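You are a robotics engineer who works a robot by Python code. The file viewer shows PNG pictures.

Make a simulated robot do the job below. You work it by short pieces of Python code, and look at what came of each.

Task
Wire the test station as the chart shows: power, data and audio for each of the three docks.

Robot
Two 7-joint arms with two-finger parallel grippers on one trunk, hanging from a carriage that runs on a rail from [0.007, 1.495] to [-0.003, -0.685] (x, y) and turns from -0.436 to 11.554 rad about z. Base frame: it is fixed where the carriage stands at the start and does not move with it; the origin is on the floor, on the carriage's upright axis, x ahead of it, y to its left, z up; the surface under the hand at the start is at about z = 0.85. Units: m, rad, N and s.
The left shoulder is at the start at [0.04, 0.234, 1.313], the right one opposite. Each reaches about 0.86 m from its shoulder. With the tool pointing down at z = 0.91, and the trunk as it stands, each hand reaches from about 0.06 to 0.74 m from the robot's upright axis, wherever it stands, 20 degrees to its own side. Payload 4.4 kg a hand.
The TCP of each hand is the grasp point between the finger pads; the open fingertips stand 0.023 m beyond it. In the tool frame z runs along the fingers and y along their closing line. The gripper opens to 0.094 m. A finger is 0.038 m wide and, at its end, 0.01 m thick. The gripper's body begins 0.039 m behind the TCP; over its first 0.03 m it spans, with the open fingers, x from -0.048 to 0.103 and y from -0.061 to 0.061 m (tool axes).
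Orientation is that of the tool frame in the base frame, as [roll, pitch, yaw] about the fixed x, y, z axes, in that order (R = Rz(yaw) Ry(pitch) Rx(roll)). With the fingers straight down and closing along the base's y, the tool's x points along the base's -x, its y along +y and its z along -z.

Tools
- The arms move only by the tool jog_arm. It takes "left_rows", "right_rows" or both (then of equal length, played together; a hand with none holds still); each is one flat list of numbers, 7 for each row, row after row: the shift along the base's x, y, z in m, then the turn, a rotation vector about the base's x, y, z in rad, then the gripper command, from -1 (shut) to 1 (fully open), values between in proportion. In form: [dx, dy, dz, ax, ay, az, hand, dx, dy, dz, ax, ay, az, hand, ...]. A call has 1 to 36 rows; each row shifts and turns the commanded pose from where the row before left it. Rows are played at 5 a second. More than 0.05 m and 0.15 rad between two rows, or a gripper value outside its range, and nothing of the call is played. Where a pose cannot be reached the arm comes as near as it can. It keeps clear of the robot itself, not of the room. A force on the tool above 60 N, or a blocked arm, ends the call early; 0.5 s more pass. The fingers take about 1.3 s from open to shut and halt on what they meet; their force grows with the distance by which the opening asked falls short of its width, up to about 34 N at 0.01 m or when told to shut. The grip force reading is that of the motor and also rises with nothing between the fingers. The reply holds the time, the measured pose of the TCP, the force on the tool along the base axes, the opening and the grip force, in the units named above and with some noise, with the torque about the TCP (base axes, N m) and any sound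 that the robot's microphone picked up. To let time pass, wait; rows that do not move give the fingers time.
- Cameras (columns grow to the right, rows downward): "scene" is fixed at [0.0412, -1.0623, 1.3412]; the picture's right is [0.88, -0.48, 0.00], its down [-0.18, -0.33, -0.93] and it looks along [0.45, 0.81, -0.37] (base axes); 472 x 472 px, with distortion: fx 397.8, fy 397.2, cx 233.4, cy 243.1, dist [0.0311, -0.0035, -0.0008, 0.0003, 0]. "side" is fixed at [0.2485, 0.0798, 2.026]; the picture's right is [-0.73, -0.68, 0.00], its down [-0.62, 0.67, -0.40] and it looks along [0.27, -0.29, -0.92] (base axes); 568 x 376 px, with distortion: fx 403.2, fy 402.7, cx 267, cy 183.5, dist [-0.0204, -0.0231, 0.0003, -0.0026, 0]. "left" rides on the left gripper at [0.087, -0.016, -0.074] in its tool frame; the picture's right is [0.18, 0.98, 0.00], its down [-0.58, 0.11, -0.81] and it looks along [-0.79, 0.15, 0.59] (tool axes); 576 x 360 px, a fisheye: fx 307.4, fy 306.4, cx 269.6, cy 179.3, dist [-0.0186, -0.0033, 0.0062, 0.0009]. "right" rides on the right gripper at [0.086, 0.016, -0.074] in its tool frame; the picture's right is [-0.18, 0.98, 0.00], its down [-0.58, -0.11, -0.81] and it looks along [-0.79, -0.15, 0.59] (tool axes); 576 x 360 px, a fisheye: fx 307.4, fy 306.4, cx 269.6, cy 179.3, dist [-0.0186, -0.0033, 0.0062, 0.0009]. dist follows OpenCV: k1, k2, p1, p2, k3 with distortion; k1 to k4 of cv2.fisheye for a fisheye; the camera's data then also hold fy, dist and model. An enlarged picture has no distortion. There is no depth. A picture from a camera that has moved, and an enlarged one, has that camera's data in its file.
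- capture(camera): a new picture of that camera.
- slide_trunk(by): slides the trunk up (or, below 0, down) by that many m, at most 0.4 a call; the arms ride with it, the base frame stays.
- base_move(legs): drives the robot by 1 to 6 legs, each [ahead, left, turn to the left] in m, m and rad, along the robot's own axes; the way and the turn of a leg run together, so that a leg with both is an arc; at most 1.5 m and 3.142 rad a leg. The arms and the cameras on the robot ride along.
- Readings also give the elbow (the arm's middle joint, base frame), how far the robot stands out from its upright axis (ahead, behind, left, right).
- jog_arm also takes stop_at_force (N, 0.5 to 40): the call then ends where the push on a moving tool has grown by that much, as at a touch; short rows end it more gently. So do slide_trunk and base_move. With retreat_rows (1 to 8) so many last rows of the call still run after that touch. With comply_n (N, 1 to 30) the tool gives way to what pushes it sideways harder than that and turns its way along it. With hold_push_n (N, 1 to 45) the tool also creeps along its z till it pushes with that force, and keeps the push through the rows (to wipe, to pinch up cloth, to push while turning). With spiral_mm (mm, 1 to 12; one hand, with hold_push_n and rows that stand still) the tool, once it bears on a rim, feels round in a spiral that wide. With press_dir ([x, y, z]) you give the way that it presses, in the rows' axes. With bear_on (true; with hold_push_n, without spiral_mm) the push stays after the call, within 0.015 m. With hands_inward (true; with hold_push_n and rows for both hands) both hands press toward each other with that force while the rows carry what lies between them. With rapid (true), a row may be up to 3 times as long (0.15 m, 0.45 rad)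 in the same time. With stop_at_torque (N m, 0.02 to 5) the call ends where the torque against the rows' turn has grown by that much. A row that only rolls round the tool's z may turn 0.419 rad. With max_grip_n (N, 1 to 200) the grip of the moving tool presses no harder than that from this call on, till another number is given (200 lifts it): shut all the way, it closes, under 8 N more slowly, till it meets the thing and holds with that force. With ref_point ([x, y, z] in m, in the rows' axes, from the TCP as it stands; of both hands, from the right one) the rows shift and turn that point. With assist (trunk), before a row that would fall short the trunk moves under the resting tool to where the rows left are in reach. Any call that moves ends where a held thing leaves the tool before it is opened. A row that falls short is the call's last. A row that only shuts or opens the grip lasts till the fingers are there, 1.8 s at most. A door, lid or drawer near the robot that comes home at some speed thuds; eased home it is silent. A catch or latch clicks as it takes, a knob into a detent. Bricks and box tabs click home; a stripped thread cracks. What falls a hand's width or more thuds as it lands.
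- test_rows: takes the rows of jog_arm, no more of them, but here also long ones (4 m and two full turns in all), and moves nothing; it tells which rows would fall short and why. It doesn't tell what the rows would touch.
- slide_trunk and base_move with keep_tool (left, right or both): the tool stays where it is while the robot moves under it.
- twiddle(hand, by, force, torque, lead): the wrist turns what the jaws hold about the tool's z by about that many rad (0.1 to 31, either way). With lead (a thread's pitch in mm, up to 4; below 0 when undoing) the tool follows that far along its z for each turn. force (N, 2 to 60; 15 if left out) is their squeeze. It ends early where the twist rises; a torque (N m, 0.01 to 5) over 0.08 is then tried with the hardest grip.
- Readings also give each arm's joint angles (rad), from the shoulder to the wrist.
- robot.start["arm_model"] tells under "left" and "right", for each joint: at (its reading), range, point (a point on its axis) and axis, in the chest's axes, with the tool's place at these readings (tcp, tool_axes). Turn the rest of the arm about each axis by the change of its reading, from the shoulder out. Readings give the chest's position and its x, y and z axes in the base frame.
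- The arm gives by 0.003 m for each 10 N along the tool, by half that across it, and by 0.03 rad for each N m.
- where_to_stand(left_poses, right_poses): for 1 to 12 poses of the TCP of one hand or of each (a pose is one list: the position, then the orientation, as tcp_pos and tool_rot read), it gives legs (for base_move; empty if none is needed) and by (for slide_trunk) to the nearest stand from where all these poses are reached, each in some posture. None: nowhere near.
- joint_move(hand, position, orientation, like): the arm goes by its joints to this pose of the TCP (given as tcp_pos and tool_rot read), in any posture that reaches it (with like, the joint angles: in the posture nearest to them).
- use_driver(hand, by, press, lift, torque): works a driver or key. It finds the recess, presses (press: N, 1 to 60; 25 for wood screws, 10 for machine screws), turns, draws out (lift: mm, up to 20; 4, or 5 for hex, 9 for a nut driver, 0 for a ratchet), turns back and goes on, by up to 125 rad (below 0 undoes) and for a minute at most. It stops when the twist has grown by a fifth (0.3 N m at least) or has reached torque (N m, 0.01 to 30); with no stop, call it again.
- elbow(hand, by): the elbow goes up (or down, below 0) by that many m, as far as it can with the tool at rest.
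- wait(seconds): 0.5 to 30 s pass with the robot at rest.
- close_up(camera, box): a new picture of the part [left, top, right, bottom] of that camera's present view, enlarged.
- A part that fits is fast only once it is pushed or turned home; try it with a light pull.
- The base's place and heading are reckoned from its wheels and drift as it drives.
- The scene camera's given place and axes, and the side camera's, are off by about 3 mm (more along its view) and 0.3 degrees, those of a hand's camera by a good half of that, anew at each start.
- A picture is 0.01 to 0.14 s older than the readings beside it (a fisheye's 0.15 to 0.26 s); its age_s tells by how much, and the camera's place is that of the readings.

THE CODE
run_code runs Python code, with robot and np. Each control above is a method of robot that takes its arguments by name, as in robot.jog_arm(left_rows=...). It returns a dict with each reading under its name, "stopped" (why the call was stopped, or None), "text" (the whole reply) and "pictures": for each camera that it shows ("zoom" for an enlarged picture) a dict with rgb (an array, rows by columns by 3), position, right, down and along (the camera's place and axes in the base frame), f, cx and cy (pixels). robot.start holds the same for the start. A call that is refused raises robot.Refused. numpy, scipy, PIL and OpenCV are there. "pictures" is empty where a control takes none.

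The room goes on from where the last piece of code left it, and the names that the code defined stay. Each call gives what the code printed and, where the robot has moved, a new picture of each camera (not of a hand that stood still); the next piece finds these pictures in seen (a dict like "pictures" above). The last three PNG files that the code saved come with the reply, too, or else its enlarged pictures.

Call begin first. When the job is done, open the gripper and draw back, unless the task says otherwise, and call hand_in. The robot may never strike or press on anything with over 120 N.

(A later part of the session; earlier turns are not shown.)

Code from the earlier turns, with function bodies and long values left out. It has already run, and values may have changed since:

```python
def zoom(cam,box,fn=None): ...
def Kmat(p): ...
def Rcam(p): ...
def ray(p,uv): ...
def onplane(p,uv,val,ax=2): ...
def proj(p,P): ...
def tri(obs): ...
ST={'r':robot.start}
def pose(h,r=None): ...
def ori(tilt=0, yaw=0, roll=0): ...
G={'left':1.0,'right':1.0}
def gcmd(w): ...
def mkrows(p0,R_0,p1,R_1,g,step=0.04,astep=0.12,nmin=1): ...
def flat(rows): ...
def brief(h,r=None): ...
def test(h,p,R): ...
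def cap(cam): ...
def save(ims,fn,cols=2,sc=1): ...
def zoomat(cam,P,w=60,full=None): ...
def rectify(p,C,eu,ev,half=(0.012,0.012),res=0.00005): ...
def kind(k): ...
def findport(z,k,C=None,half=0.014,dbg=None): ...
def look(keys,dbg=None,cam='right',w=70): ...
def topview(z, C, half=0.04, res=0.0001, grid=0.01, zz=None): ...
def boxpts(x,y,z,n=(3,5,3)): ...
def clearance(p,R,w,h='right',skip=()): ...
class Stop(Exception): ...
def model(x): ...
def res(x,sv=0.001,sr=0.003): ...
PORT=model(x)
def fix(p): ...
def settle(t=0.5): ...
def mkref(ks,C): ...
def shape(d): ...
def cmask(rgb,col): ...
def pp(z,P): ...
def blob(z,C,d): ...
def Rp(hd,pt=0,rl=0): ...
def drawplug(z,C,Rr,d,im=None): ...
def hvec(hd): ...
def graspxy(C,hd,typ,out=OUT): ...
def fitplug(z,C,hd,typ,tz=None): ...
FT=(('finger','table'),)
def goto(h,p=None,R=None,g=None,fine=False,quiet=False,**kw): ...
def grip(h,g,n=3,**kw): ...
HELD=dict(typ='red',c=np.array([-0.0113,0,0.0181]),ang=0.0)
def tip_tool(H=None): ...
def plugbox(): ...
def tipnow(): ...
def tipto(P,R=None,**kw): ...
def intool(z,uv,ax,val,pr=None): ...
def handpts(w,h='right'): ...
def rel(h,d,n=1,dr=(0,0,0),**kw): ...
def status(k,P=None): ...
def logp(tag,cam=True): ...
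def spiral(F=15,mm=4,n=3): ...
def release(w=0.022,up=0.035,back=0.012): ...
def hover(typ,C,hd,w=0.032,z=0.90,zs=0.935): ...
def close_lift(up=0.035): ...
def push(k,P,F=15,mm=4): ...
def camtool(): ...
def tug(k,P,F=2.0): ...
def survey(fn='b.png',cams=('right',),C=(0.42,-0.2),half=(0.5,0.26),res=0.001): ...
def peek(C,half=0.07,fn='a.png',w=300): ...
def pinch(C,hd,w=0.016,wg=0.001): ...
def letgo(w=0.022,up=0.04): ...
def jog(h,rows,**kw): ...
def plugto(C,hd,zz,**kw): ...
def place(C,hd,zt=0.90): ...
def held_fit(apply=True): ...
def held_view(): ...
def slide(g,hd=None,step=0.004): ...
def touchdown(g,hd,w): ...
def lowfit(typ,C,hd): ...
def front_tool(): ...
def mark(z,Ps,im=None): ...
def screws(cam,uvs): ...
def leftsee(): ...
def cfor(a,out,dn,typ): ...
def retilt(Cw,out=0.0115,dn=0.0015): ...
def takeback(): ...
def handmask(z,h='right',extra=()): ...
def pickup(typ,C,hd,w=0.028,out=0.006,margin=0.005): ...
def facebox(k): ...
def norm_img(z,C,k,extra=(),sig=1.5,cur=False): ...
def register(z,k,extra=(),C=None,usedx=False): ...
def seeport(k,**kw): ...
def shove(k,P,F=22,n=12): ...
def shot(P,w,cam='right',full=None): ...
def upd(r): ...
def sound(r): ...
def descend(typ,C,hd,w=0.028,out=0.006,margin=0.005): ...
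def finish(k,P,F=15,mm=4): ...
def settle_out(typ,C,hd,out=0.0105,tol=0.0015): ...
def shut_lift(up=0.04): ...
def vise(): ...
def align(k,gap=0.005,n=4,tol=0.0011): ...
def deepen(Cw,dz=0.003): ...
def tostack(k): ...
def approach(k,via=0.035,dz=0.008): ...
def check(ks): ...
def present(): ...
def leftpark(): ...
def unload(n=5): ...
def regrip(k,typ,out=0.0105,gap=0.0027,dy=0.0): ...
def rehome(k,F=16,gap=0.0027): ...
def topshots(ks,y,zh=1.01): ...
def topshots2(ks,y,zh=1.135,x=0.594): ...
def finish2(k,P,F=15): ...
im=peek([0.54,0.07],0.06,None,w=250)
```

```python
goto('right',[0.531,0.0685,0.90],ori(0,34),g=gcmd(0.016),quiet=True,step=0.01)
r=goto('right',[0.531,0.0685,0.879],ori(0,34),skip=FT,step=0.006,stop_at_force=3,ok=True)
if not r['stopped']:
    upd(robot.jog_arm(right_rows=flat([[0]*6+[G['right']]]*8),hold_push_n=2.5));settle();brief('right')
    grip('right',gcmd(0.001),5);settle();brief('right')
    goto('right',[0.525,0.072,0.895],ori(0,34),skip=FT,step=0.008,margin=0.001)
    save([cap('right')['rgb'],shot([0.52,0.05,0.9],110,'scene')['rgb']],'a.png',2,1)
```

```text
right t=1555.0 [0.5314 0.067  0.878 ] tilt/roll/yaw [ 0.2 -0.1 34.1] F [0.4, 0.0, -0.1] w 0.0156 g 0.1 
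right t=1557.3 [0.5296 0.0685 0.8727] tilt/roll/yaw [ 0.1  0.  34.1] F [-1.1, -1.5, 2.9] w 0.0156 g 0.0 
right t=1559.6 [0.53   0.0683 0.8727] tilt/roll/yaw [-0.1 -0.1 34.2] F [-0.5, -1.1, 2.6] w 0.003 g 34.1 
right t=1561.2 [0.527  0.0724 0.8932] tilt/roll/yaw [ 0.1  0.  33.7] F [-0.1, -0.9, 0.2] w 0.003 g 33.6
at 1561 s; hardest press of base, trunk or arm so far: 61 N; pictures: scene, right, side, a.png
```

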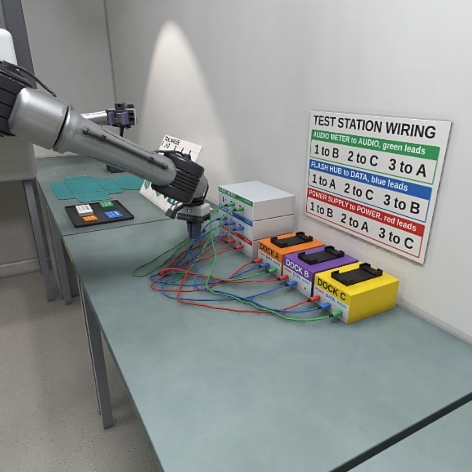

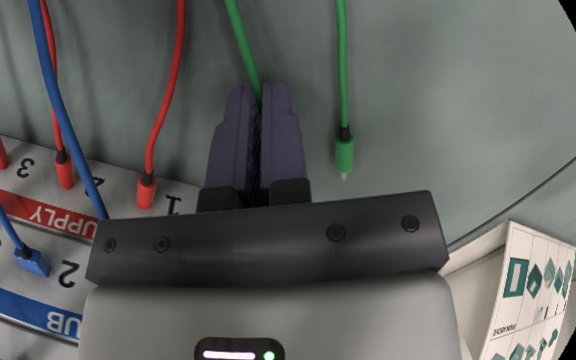

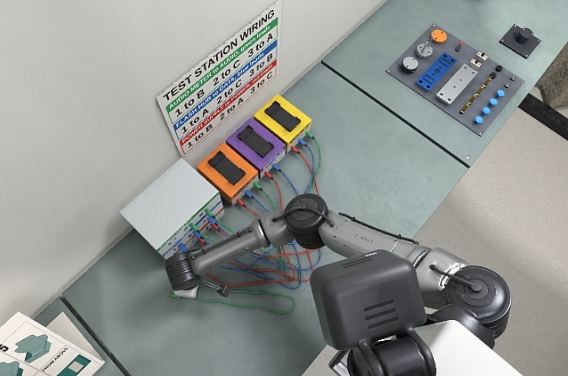

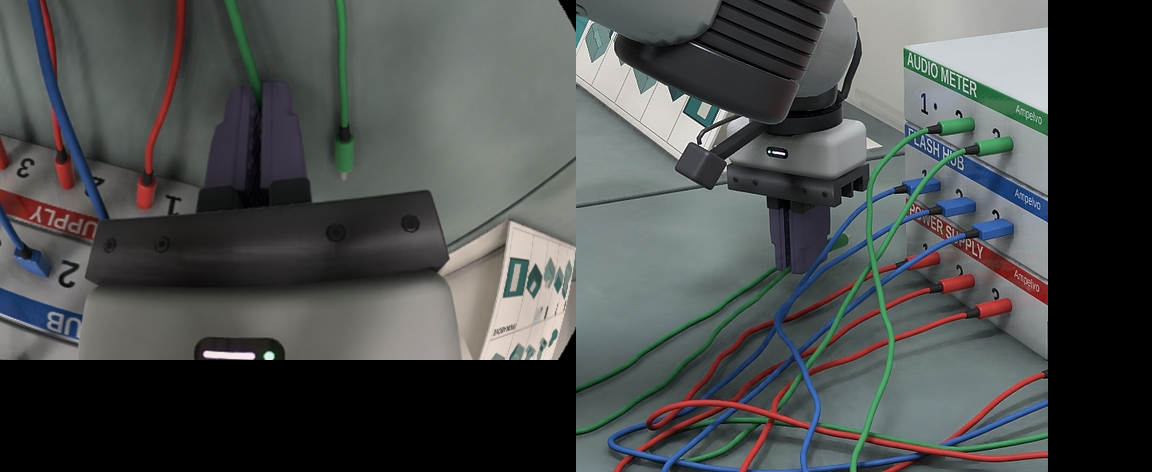

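```python
goto('right',[0.50,0.10,0.93],ori(0,36),step=0.01,quiet=True)
goto('right',[0.44,0.09,1.0],ori(0,36),step=0.012)
save([shot([0.42,0.0,0.9],130,'scene')['rgb'],shot([0.42,0.0,0.87],150,'side')['rgb']],'b.png',2,1)
```

```text
right t=1565.8 [0.4405 0.0917 1.0022] tilt/roll/yaw [-0.3 -0.  36. ] F [-0.1, 0.7, 0.4] w 0.003 g 33.9
at 1566 s; hardest press of base, trunk or arm so far: 61 N; pictures: scene, right, side, b.png
```

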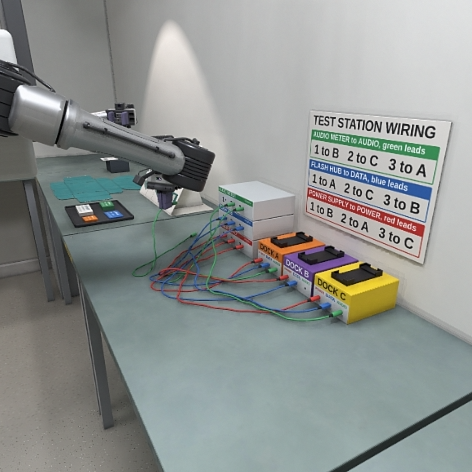

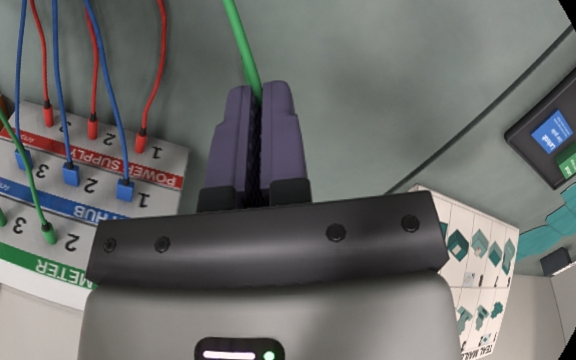

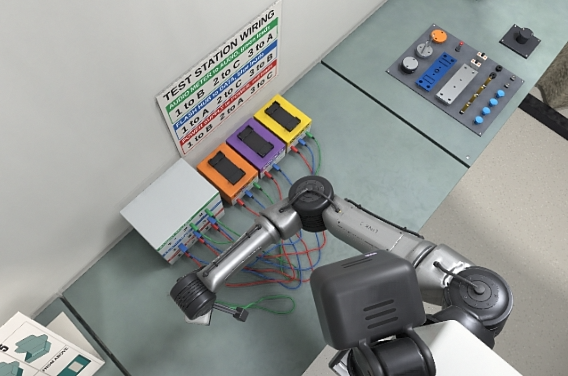

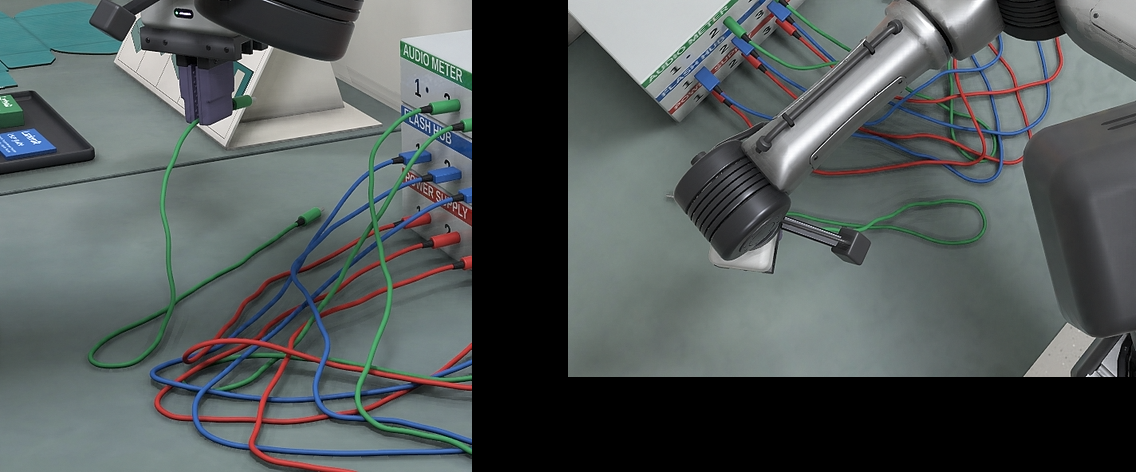

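```python
goto('right',[0.38,0.0,1.06],ori(0,20),step=0.02,quiet=True)
goto('right',[0.35,-0.25,1.05],ori(0,-10),step=0.02,quiet=True)
goto('right',[0.31,-0.42,0.98],ori(0,-30),step=0.02)
survey('c.png',cams=('scene','side'),C=(0.42,-0.2),half=(0.45,0.24),res=0.0008)
```

```text
right t=1575.9 [ 0.3124 -0.4186  0.9794] tilt/roll/yaw [  0.2   0.1 -30.1] F [0.2, 0.2, 1.1] w 0.003 g 34.1
at 1576 s; hardest press of base, trunk or arm so far: 61 N; pictures: scene, right, side, c.png
```

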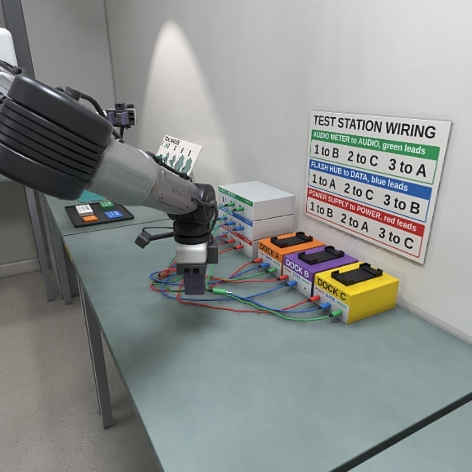

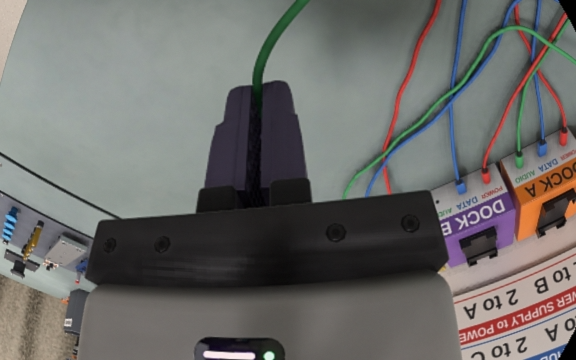

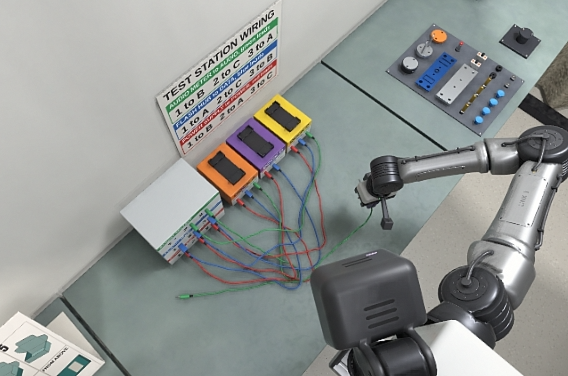

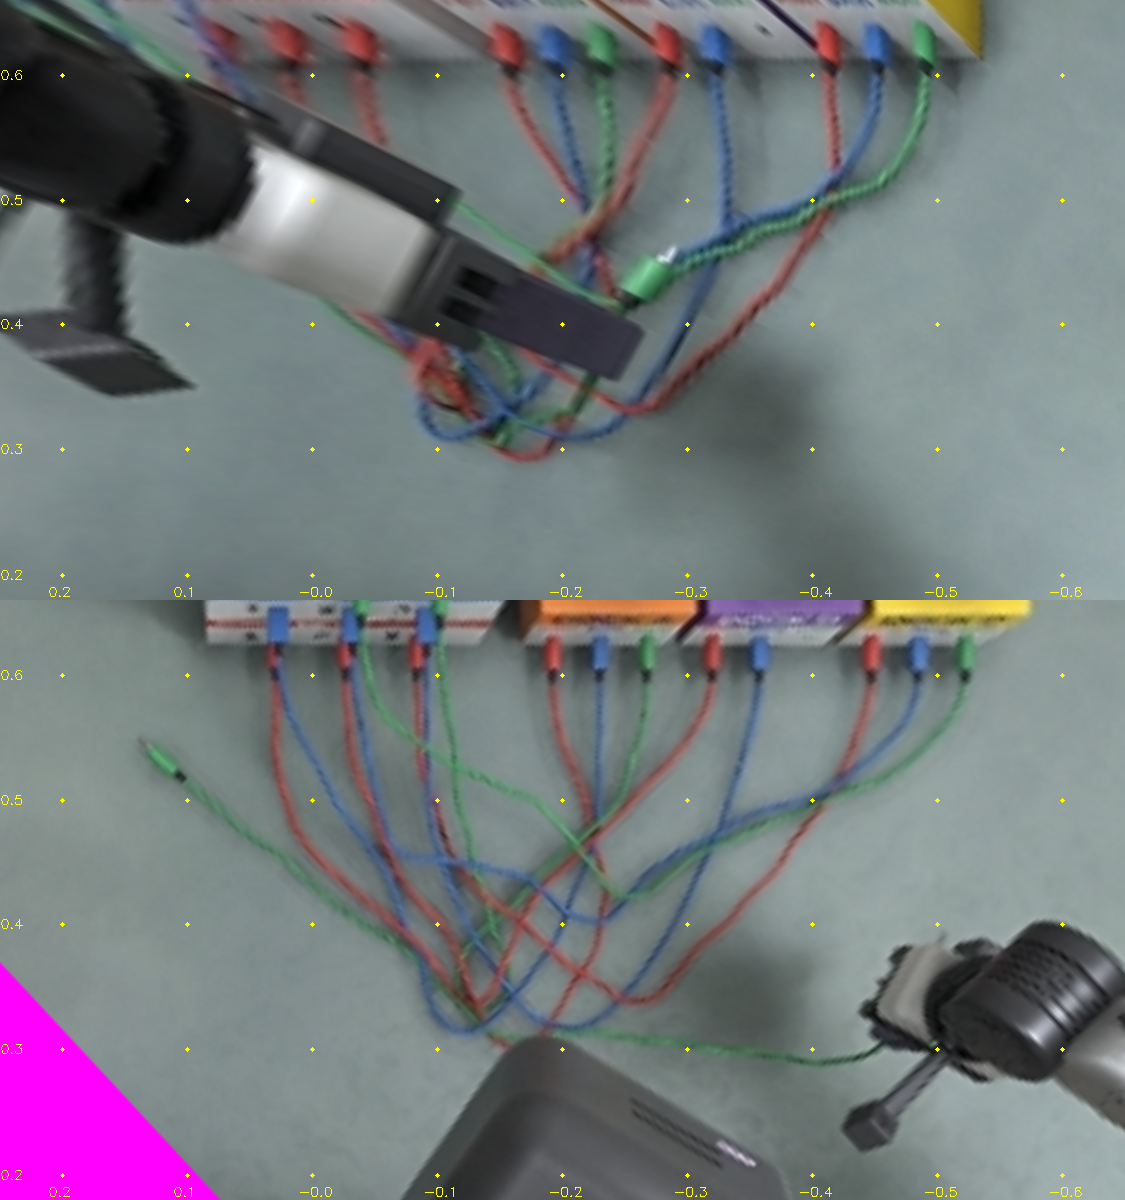

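```python
goto('right',[0.32,-0.42,0.91],ori(0,-30),step=0.015,quiet=True)
goto('right',[0.315,-0.417,0.879],ori(0,-30),step=0.008,skip=FT,margin=0.001)
letgo(0.024,0.05)
goto('right',[0.30,-0.30,1.0],ori(0,0),g=1,quiet=True)
goto('right',[0.31,-0.10,1.03],ori(-10,0),g=1)
survey('a.png',cams=('right',),C=(0.37,-0.10),half=(0.18,0.11),res=0.00025)
```

```text
right t=1579.5 [ 0.3147 -0.4179  0.8787] tilt/roll/yaw [ -0.5   0.1 -29.9] F [0.0, -0.5, 1.2] w 0.003 g 34.4 
right t=1586.8 [ 0.3091 -0.1012  1.027 ] tilt/roll/yaw [-10.1   0.   -0.1] F [1.8, -0.2, -0.4] w 0.0934 g 0.0
at 1587 s; hardest press of base, trunk or arm so far: 61 N; pictures: scene, right, side, a.png
```

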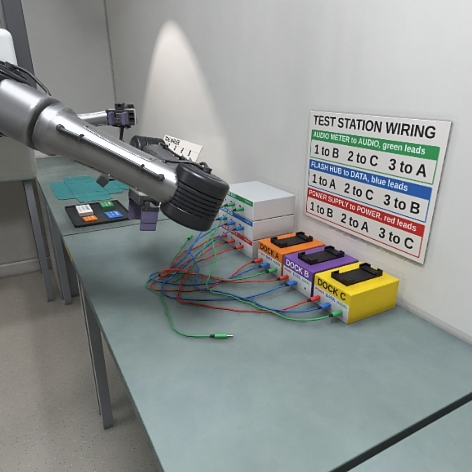

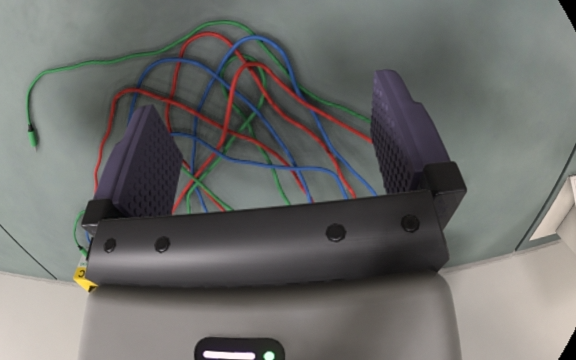

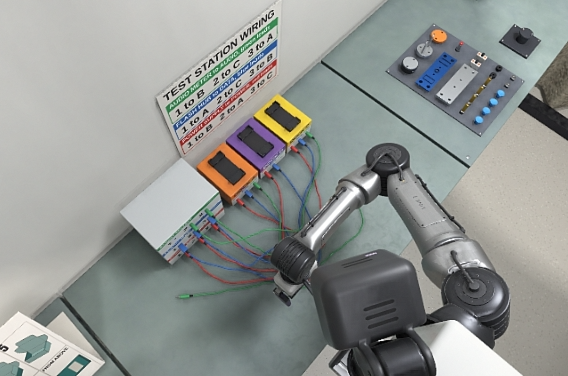

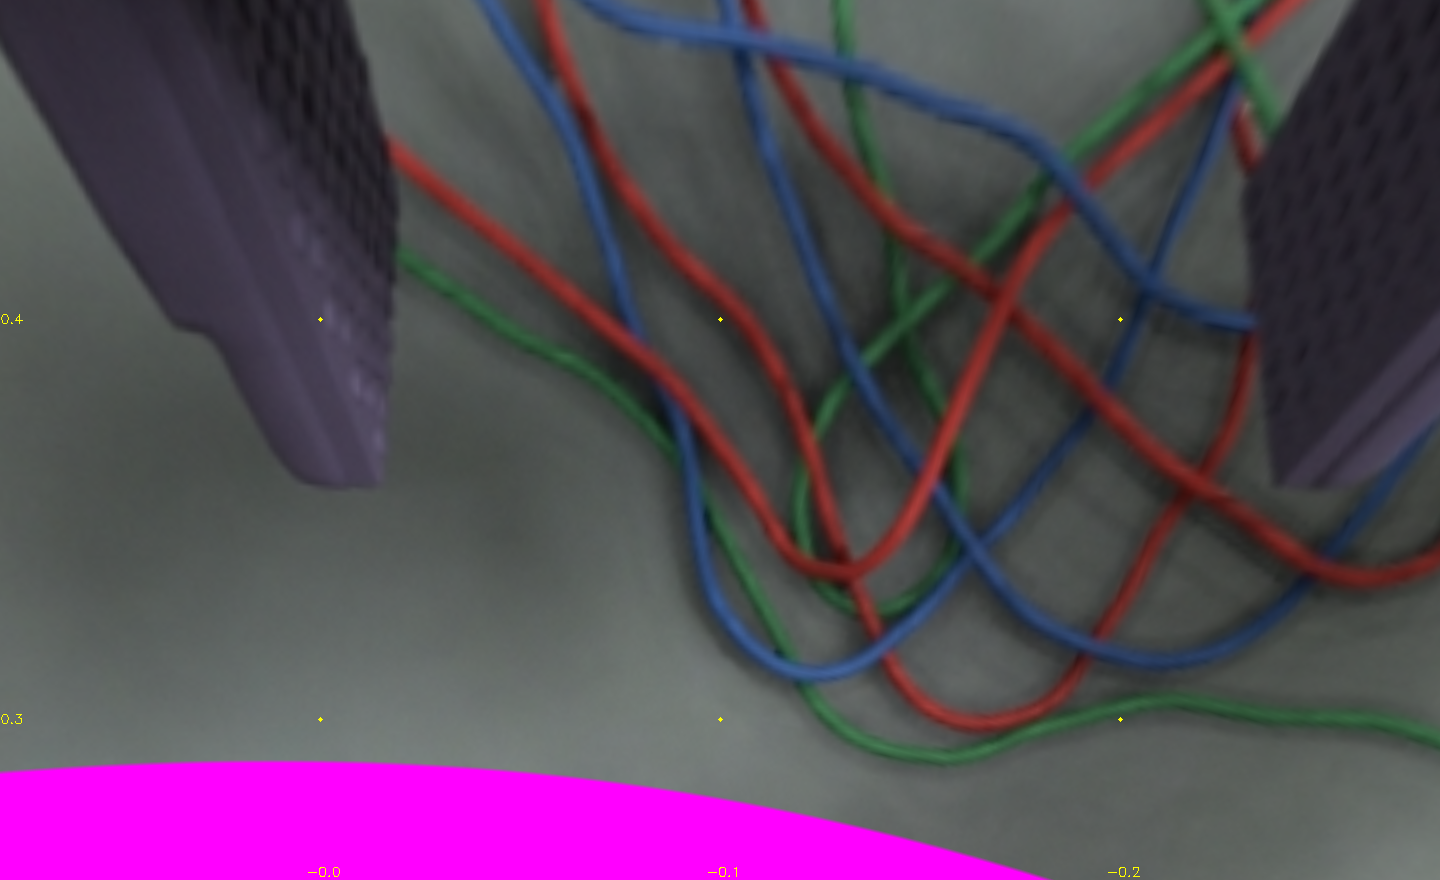

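```python
goto('right',[0.42,0.06,1.02],ori(0,35),g=gcmd(0.04),quiet=True)
goto('right',[0.50,0.10,0.97],ori(0,45),quiet=True)
im=peek([0.53,0.12],0.06,None,w=200)
C,hd,im2=hover('green',np.array([0.53,0.12,0.855]),47,w=0.034)
save([im,im2],'b.png',2,1)
```

```text
plug [0.5258 0.1158 0.8557] 48.4 rms 0.16
at 1593 s; hardest press of base, trunk or arm so far: 61 N; pictures: scene, right, side, b.png
```

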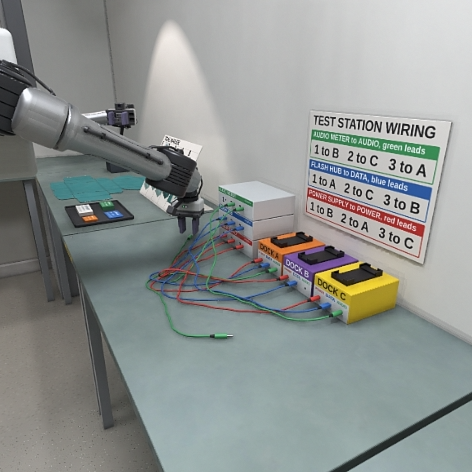

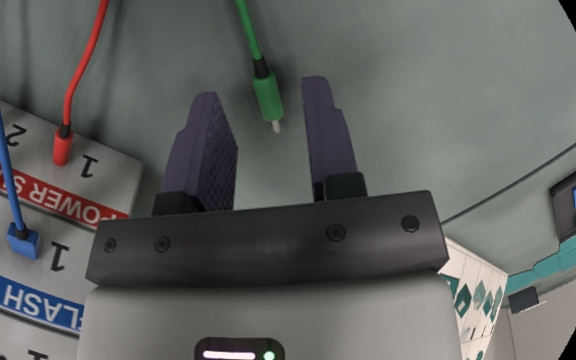

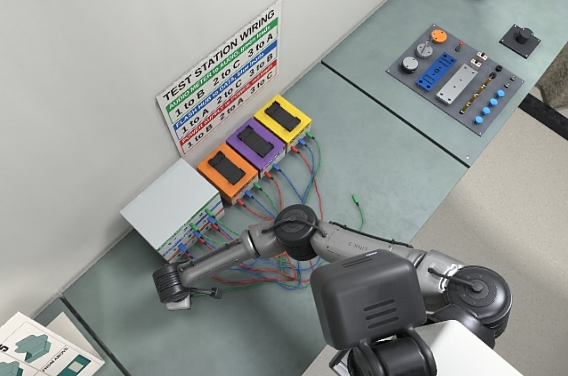

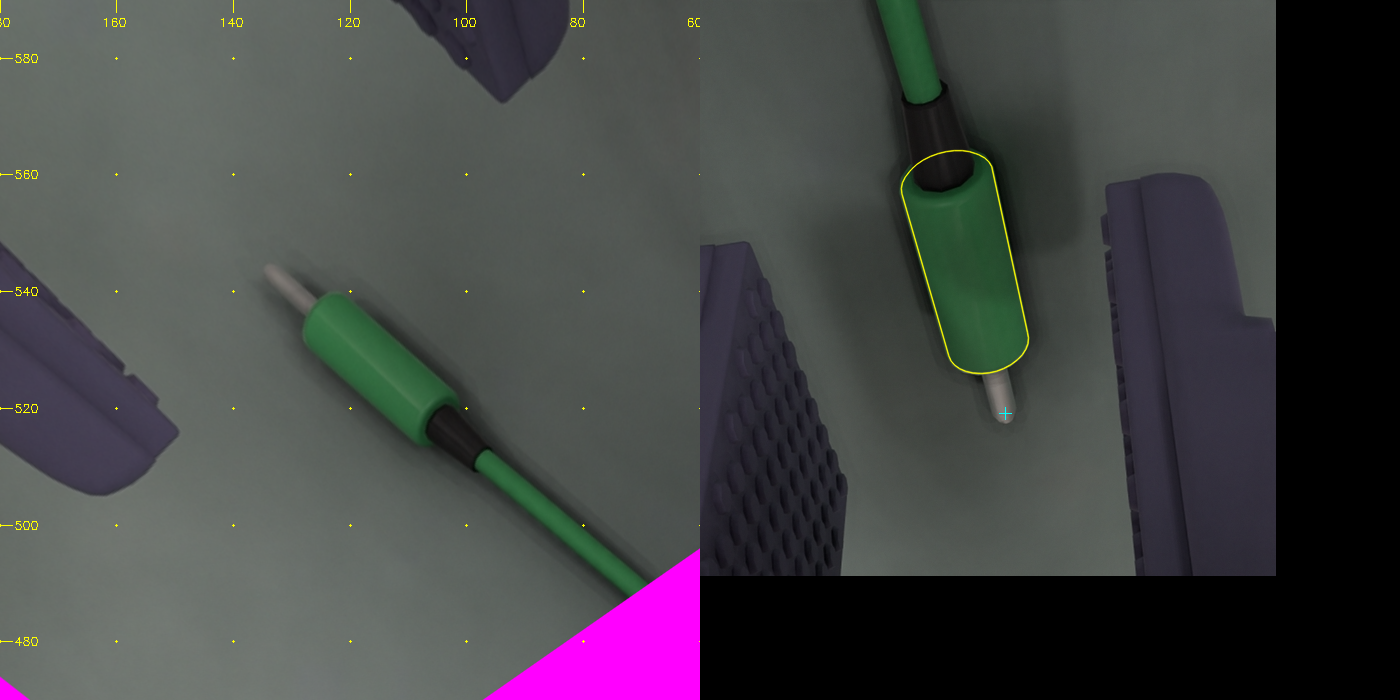

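```python
ims=pickup('green',C,hd,w=0.028,out=0.008)
print(HELD)
save(ims,'c.png',2,1)
for p_,R_ in [([0.40,0.14,0.95],ori(0,55)),([0.30,0.14,1.0],ori(0,60)),([0.28,0.08,1.12],ori(0,55))]:
    t=test('right',p_,R_);print(t[:400]);print('--')
print(pose('left')[0],ST['r']['left_elbow'])
```

```text
low: tool [-13.4   0.   26.5] out 6.9 hd 48.3 rms 0.15
right t=1597.4 [0.5189 0.1029 0.8735] tilt/roll/yaw [-0.   0.1 48.2] F [-0.7, -1.4, 4.4] w 0.0275 g 0.6 
  down: tool [-11.2   0.9  17.8] out 4.7 hd 47.9 rms 0.11
right t=1601.1 [0.5159 0.1049 0.9066] tilt/roll/yaw [-0.   0.1 48.2] F [-0.9, 0.5, -0.3] w 0.0097 g 34.3 
  held dz 0.6 mm
{'typ': 'green', 'c': array([-0.0112, -0.0012,  0.0178]), 'ang': 0.0}
every row is in reach
--
every row is in reach
--
every row is in reach
--
[0.3901 0.3788 1.2288] [0.1413, 0.5829, 1.2007]
at 1601 s; hardest press of base, trunk or arm so far: 61 N; pictures: scene, right, side, c.png
```

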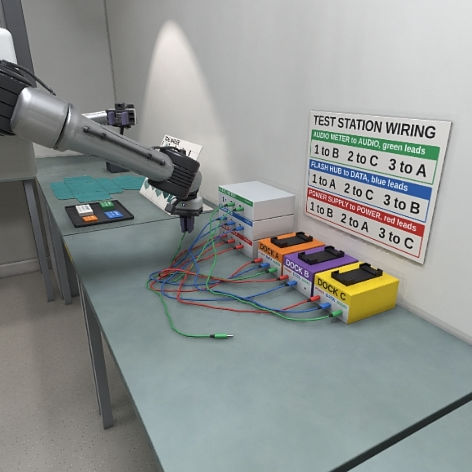

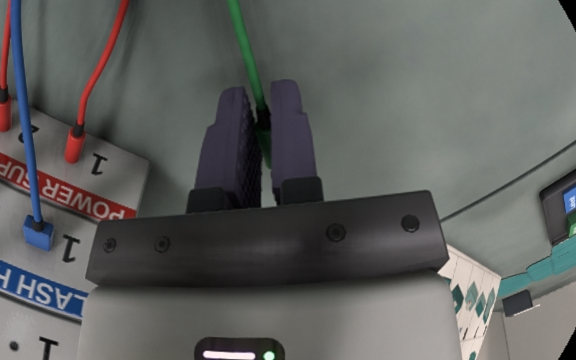

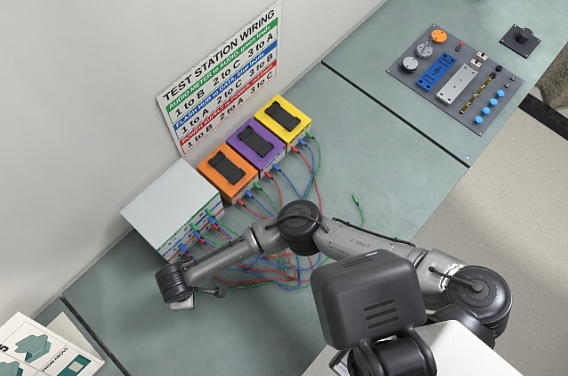

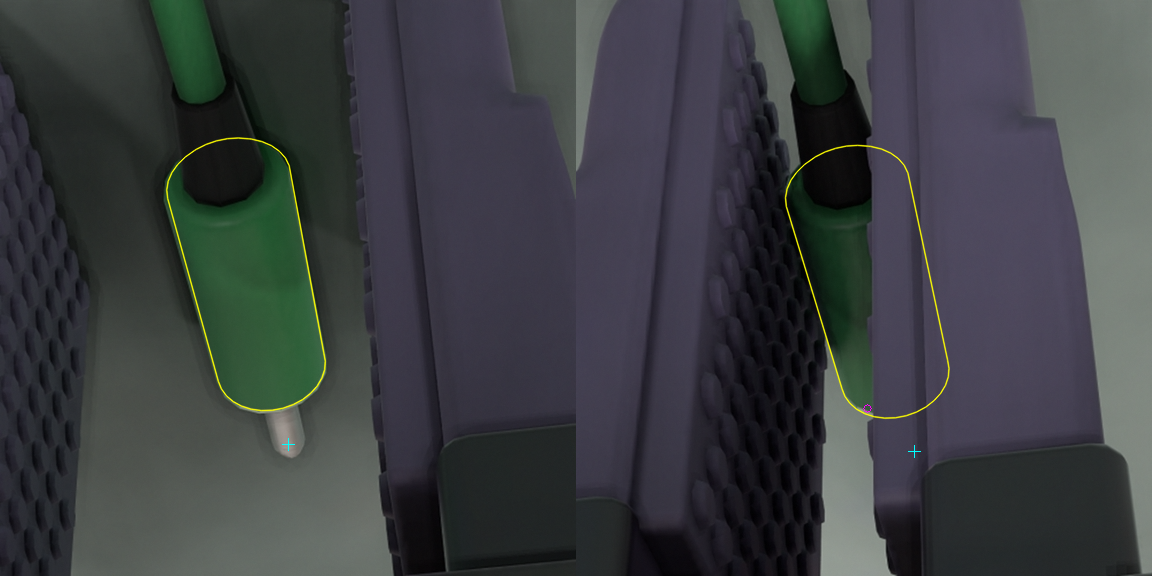

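```python
goto('right',[0.42,0.15,0.94],ori(0,55),step=0.02,quiet=True)
goto('right',[0.29,0.16,1.0],ori(0,62),step=0.02)
goto('right',[0.28,0.10,1.12],ori(0,55),step=0.015)
print(ST['r']['right_elbow'],ST['r']['right_joint angles'])
save([shot([0.33,-0.1,0.9],150,'scene')['rgb'],shot([0.36,-0.15,0.87],170,'side')['rgb']],'a.png',2,1)
```

```text
right t=1606.3 [0.2904 0.1598 0.9998] tilt/roll/yaw [-0.1  0.1 62.1] F [-0.3, 0.8, 0.0] w 0.0097 g 33.7 
right t=1609.4 [0.2793 0.1005 1.1213] tilt/roll/yaw [ 0.1 -0.  54.9] F [-0.2, -0.5, 0.1] w 0.0097 g 34.4 
[0.4069, -0.1967, 1.2379] [1.347, -0.002, -1.508, 2.093, 1.405, -1.737, 1.114]
at 1612 s; hardest press of base, trunk or arm so far: 61 N; pictures: scene, right, side, a.png
```

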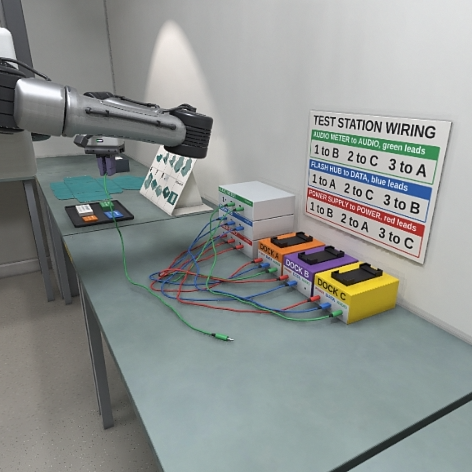

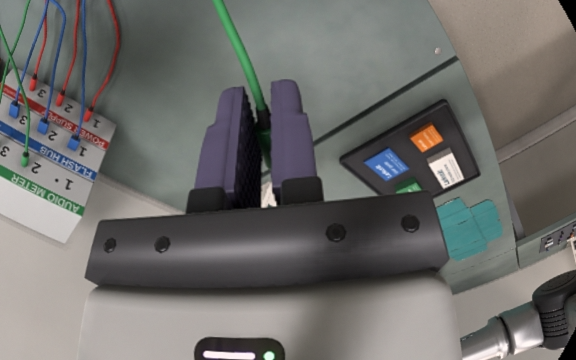

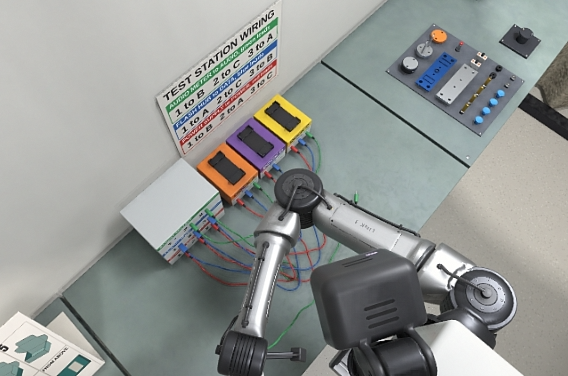

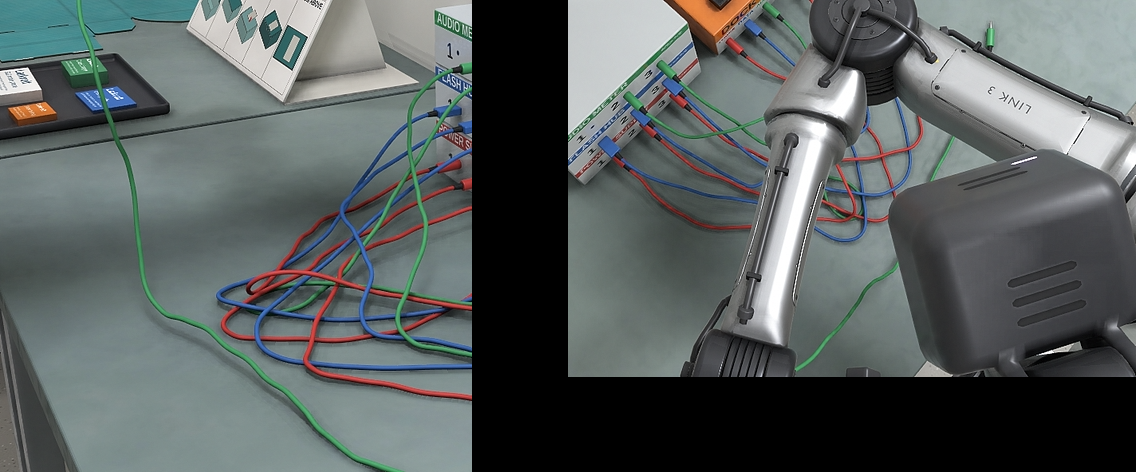

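```python
k='a1'
goto('right',[0.36,0.02,1.15],ori(0,35),step=0.02,quiet=True)
goto('right',[0.47,0.02,1.11],ori(0,15),step=0.02)
tipto([0.575,PORT[k][1],PORT[k][2]+0.02],ori(0,0),step=0.012,quiet=True)
P,dbg=approach(k,via=0.02,dz=0.005)
brief('right')
save([dbg],'b.png',1,1)
save([shot(PORT[k],160)['rgb'],shot(PORT[k],80,'scene')['rgb']],'c.png',2,1)
```

```text
right t=1616.7 [0.4703 0.0215 1.1109] tilt/roll/yaw [-0.2  0.2 14.9] F [-0.7, 0.9, -0.2] w 0.0097 g 33.9 
  port a1 shift [-0.   0.8  0.5] port-tip mm [ 7.6 -0.2  0.4] {'ny': 8061, 'nz': 13539, 'cy': 0.96, 'cz': 0.93} 
  port a1 shift [-0.  -0.1 -0.6] port-tip mm [ 6.   1.  -0.6] {'ny': 8503, 'nz': 13789, 'cy': 0.96, 'cz': 0.93} 
  port a1 shift [-0.   1.5 -0.2] port-tip mm [ 6.1  0.2 -1. ] {'ny': 8356, 'nz': 14391, 'cy': 0.96, 'cz': 0.91} 
right t=1625.8 [0.5756 0.0259 1.0135] tilt/roll/yaw [ 0.1 -0.1  0.2] F [-0.4, 0.2, -0.1] w 0.0097 g 34.1
at 1626 s; hardest press of base, trunk or arm so far: 61 N; pictures: scene, right, side, b.png, c.png
```

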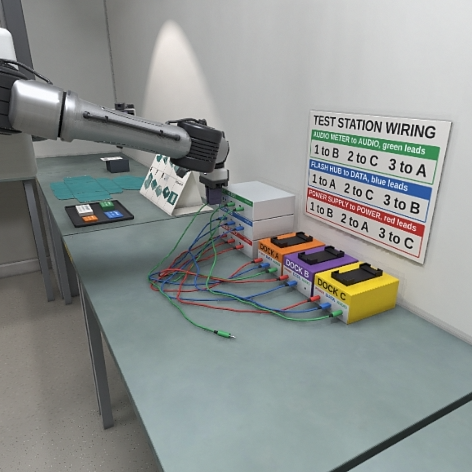

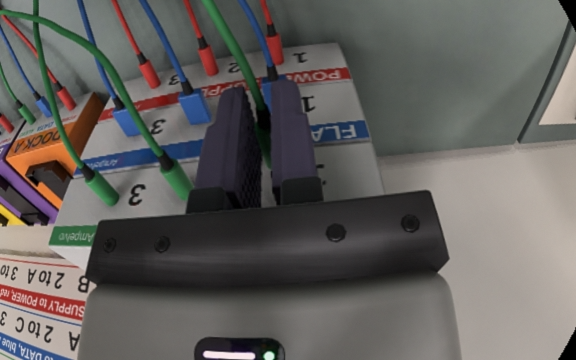

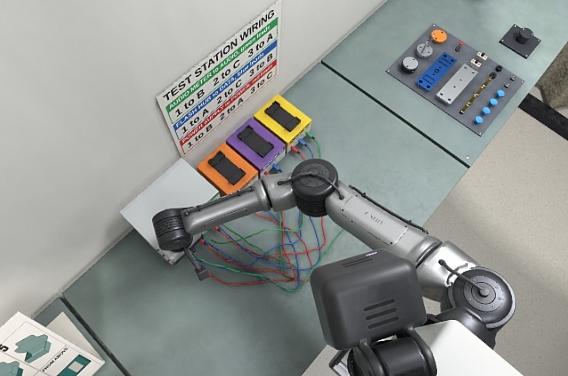

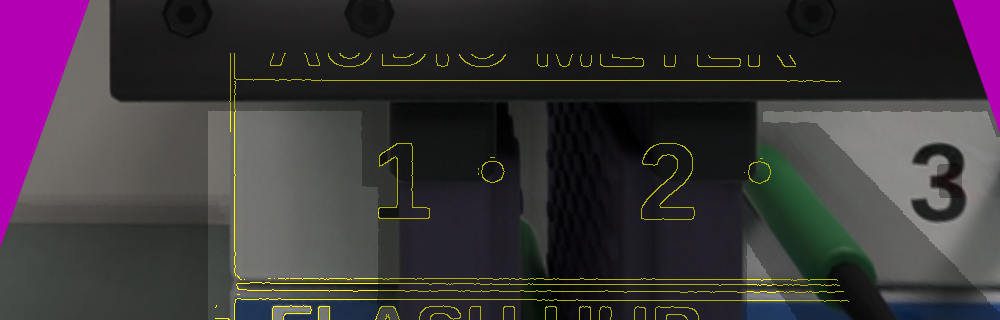

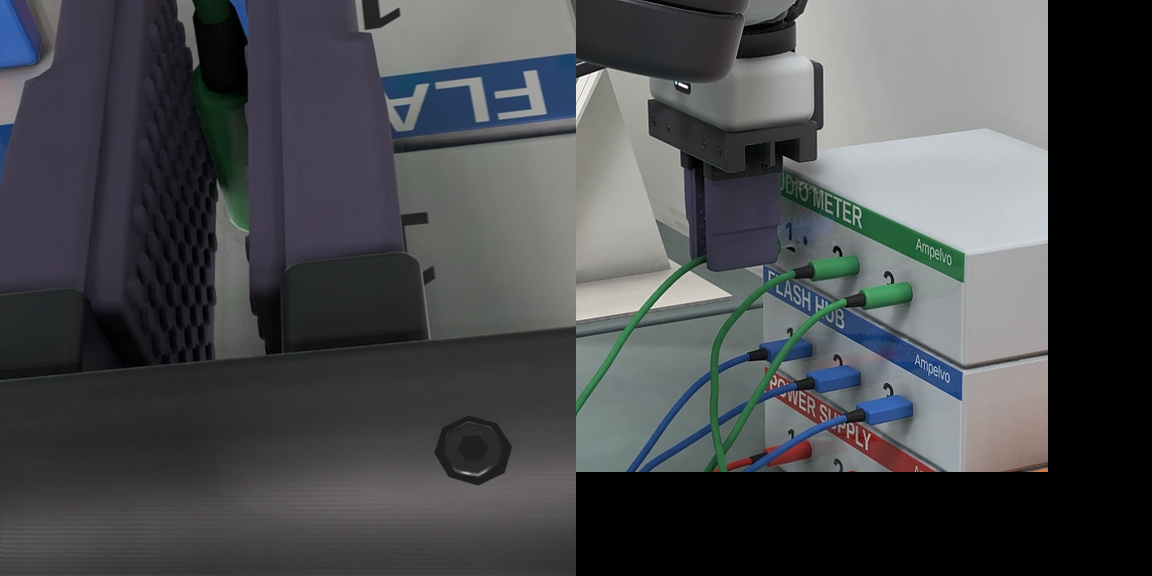

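```python
z=finish2(k,P)
save(([z['rgb']] if z else [])+[shot(PORT[k],70,'scene')['rgb']],'a.png',2,1)
if z:
    goto('right',[0.45,-0.08,1.10],ori(0,0),quiet=True)
    goto('right',[0.33,-0.33,1.04],ori(0,-30),g=gcmd(0.07))
    peek([0.36,-0.42],0.08,'b.png',w=200)
```

```text
!! 1630.2 heard: snap
   >> the right tool went since the first touch: [0.0097, 0.0003, 0.0013]
   stopped in row 3 (right hand): it sank and bears again, or is held from two sides; the commanded pose is now the measured one
  tip-port mm [13.   0.4  1.3] F [-5.0, -0.5, -1.0] T [-0.04, 0.01, -0.05] w 0.0097
  port a1 shift [-0.2  0.6  0.4] port-tip mm [-11.4   0.1  -0.9] {'ny': 11708, 'nz': 23952, 'cy': 0.91, 'cz': 0.89} 
right t=1632.3 [0.5955 0.0268 1.0152] tilt/roll/yaw [-1.9  0.  -0.6] F [-3.3, -2.1, -1.3] w 0.0097 g 34.2 
right t=1642.8 [ 0.3282 -0.328   1.0407] tilt/roll/yaw [ -0.2  -0.1 -30. ] F [-0.5, 0.9, 0.5] w 0.0697 g 0.2
at 1643 s; hardest press of base, trunk or arm so far: 61 N; pictures: scene, right, side, a.png, b.png
```

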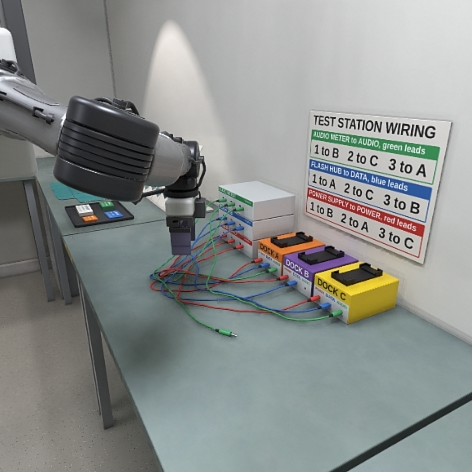

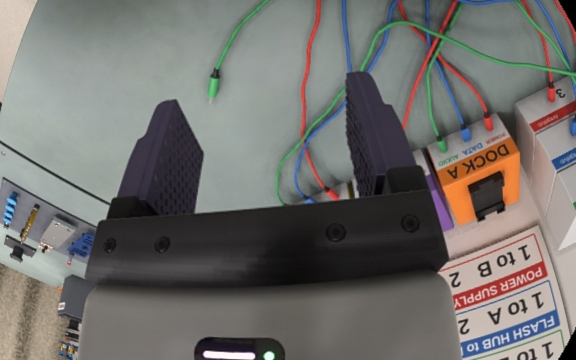

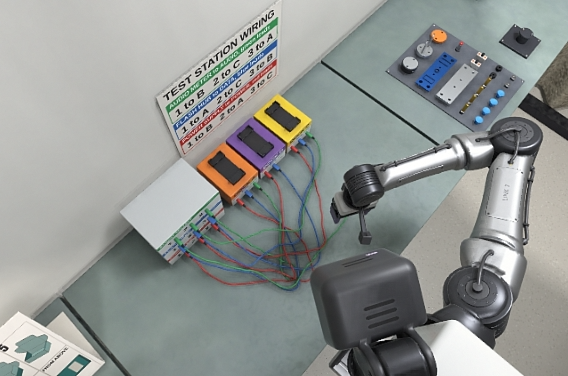

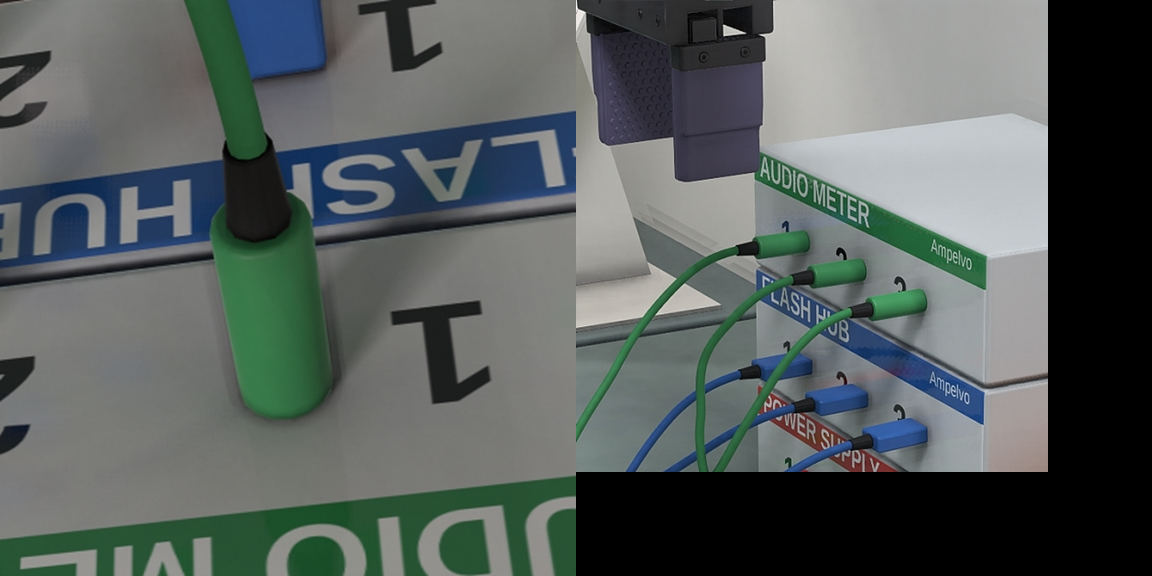

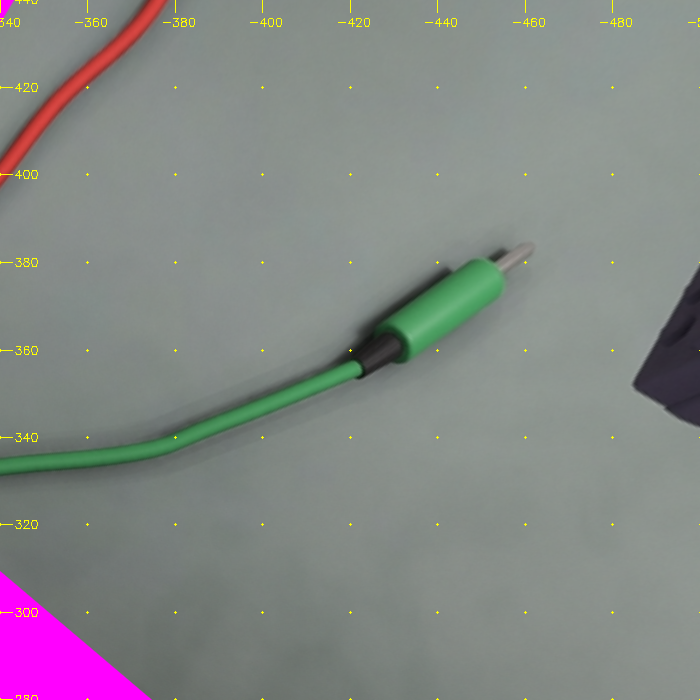

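```python
goto('right',[0.36,-0.425,0.97],ori(0,-56),g=gcmd(0.034),quiet=True)
C,hd,im=hover('green',np.array([0.369,-0.440,0.855]),-56,w=0.034)
C,hd,im1=descend('green',C,hd,w=0.028,out=0.0115)
C,hd,im2=settle_out('green',C,hd,out=0.0105)
im3=shut_lift()
print(HELD,ST['r']['right_joint angles'])
save([im,im2,im3],'c.png',3,1)
```

```text
plug [ 0.3673 -0.4419  0.8557] -55.0 rms 0.17
  low: tool [-16.2  -0.6  24.5] out 9.7 hd -58.1 rms 0.16
right t=1650.4 [ 0.3574 -0.4259  0.8733] tilt/roll/yaw [  0.2  -0.  -54.8] F [-0.4, 0.4, 3.2] w 0.0281 g 0.4 
  down: tool [-15.1  -0.2  17.9] out 8.6 hd -58.9 rms 0.19
right t=1651.9 [ 0.357  -0.4233  0.8734] tilt/roll/yaw [ -0.  -0. -59.] F [0.6, -1.4, 2.4] w 0.0278 g 0.1 
  down: tool [-16.7   1.3  17.8] out 10.2 hd -60.4 rms 0.47
right t=1656.0 [ 0.3555 -0.4229  0.9119] tilt/roll/yaw [ -0.  -0. -59.] F [0.4, -0.3, 0.8] w 0.0097 g 34.4 
  held dz 0.2 mm
{'typ': 'green', 'c': array([-0.0167, -0.0012,  0.0178]), 'ang': 0.0} [0.895, 1.344, -1.552, 1.96, 1.148, -1.052, 1.758]
at 1656 s; hardest press of base, trunk or arm so far: 61 N; pictures: scene, right, side, c.png
```

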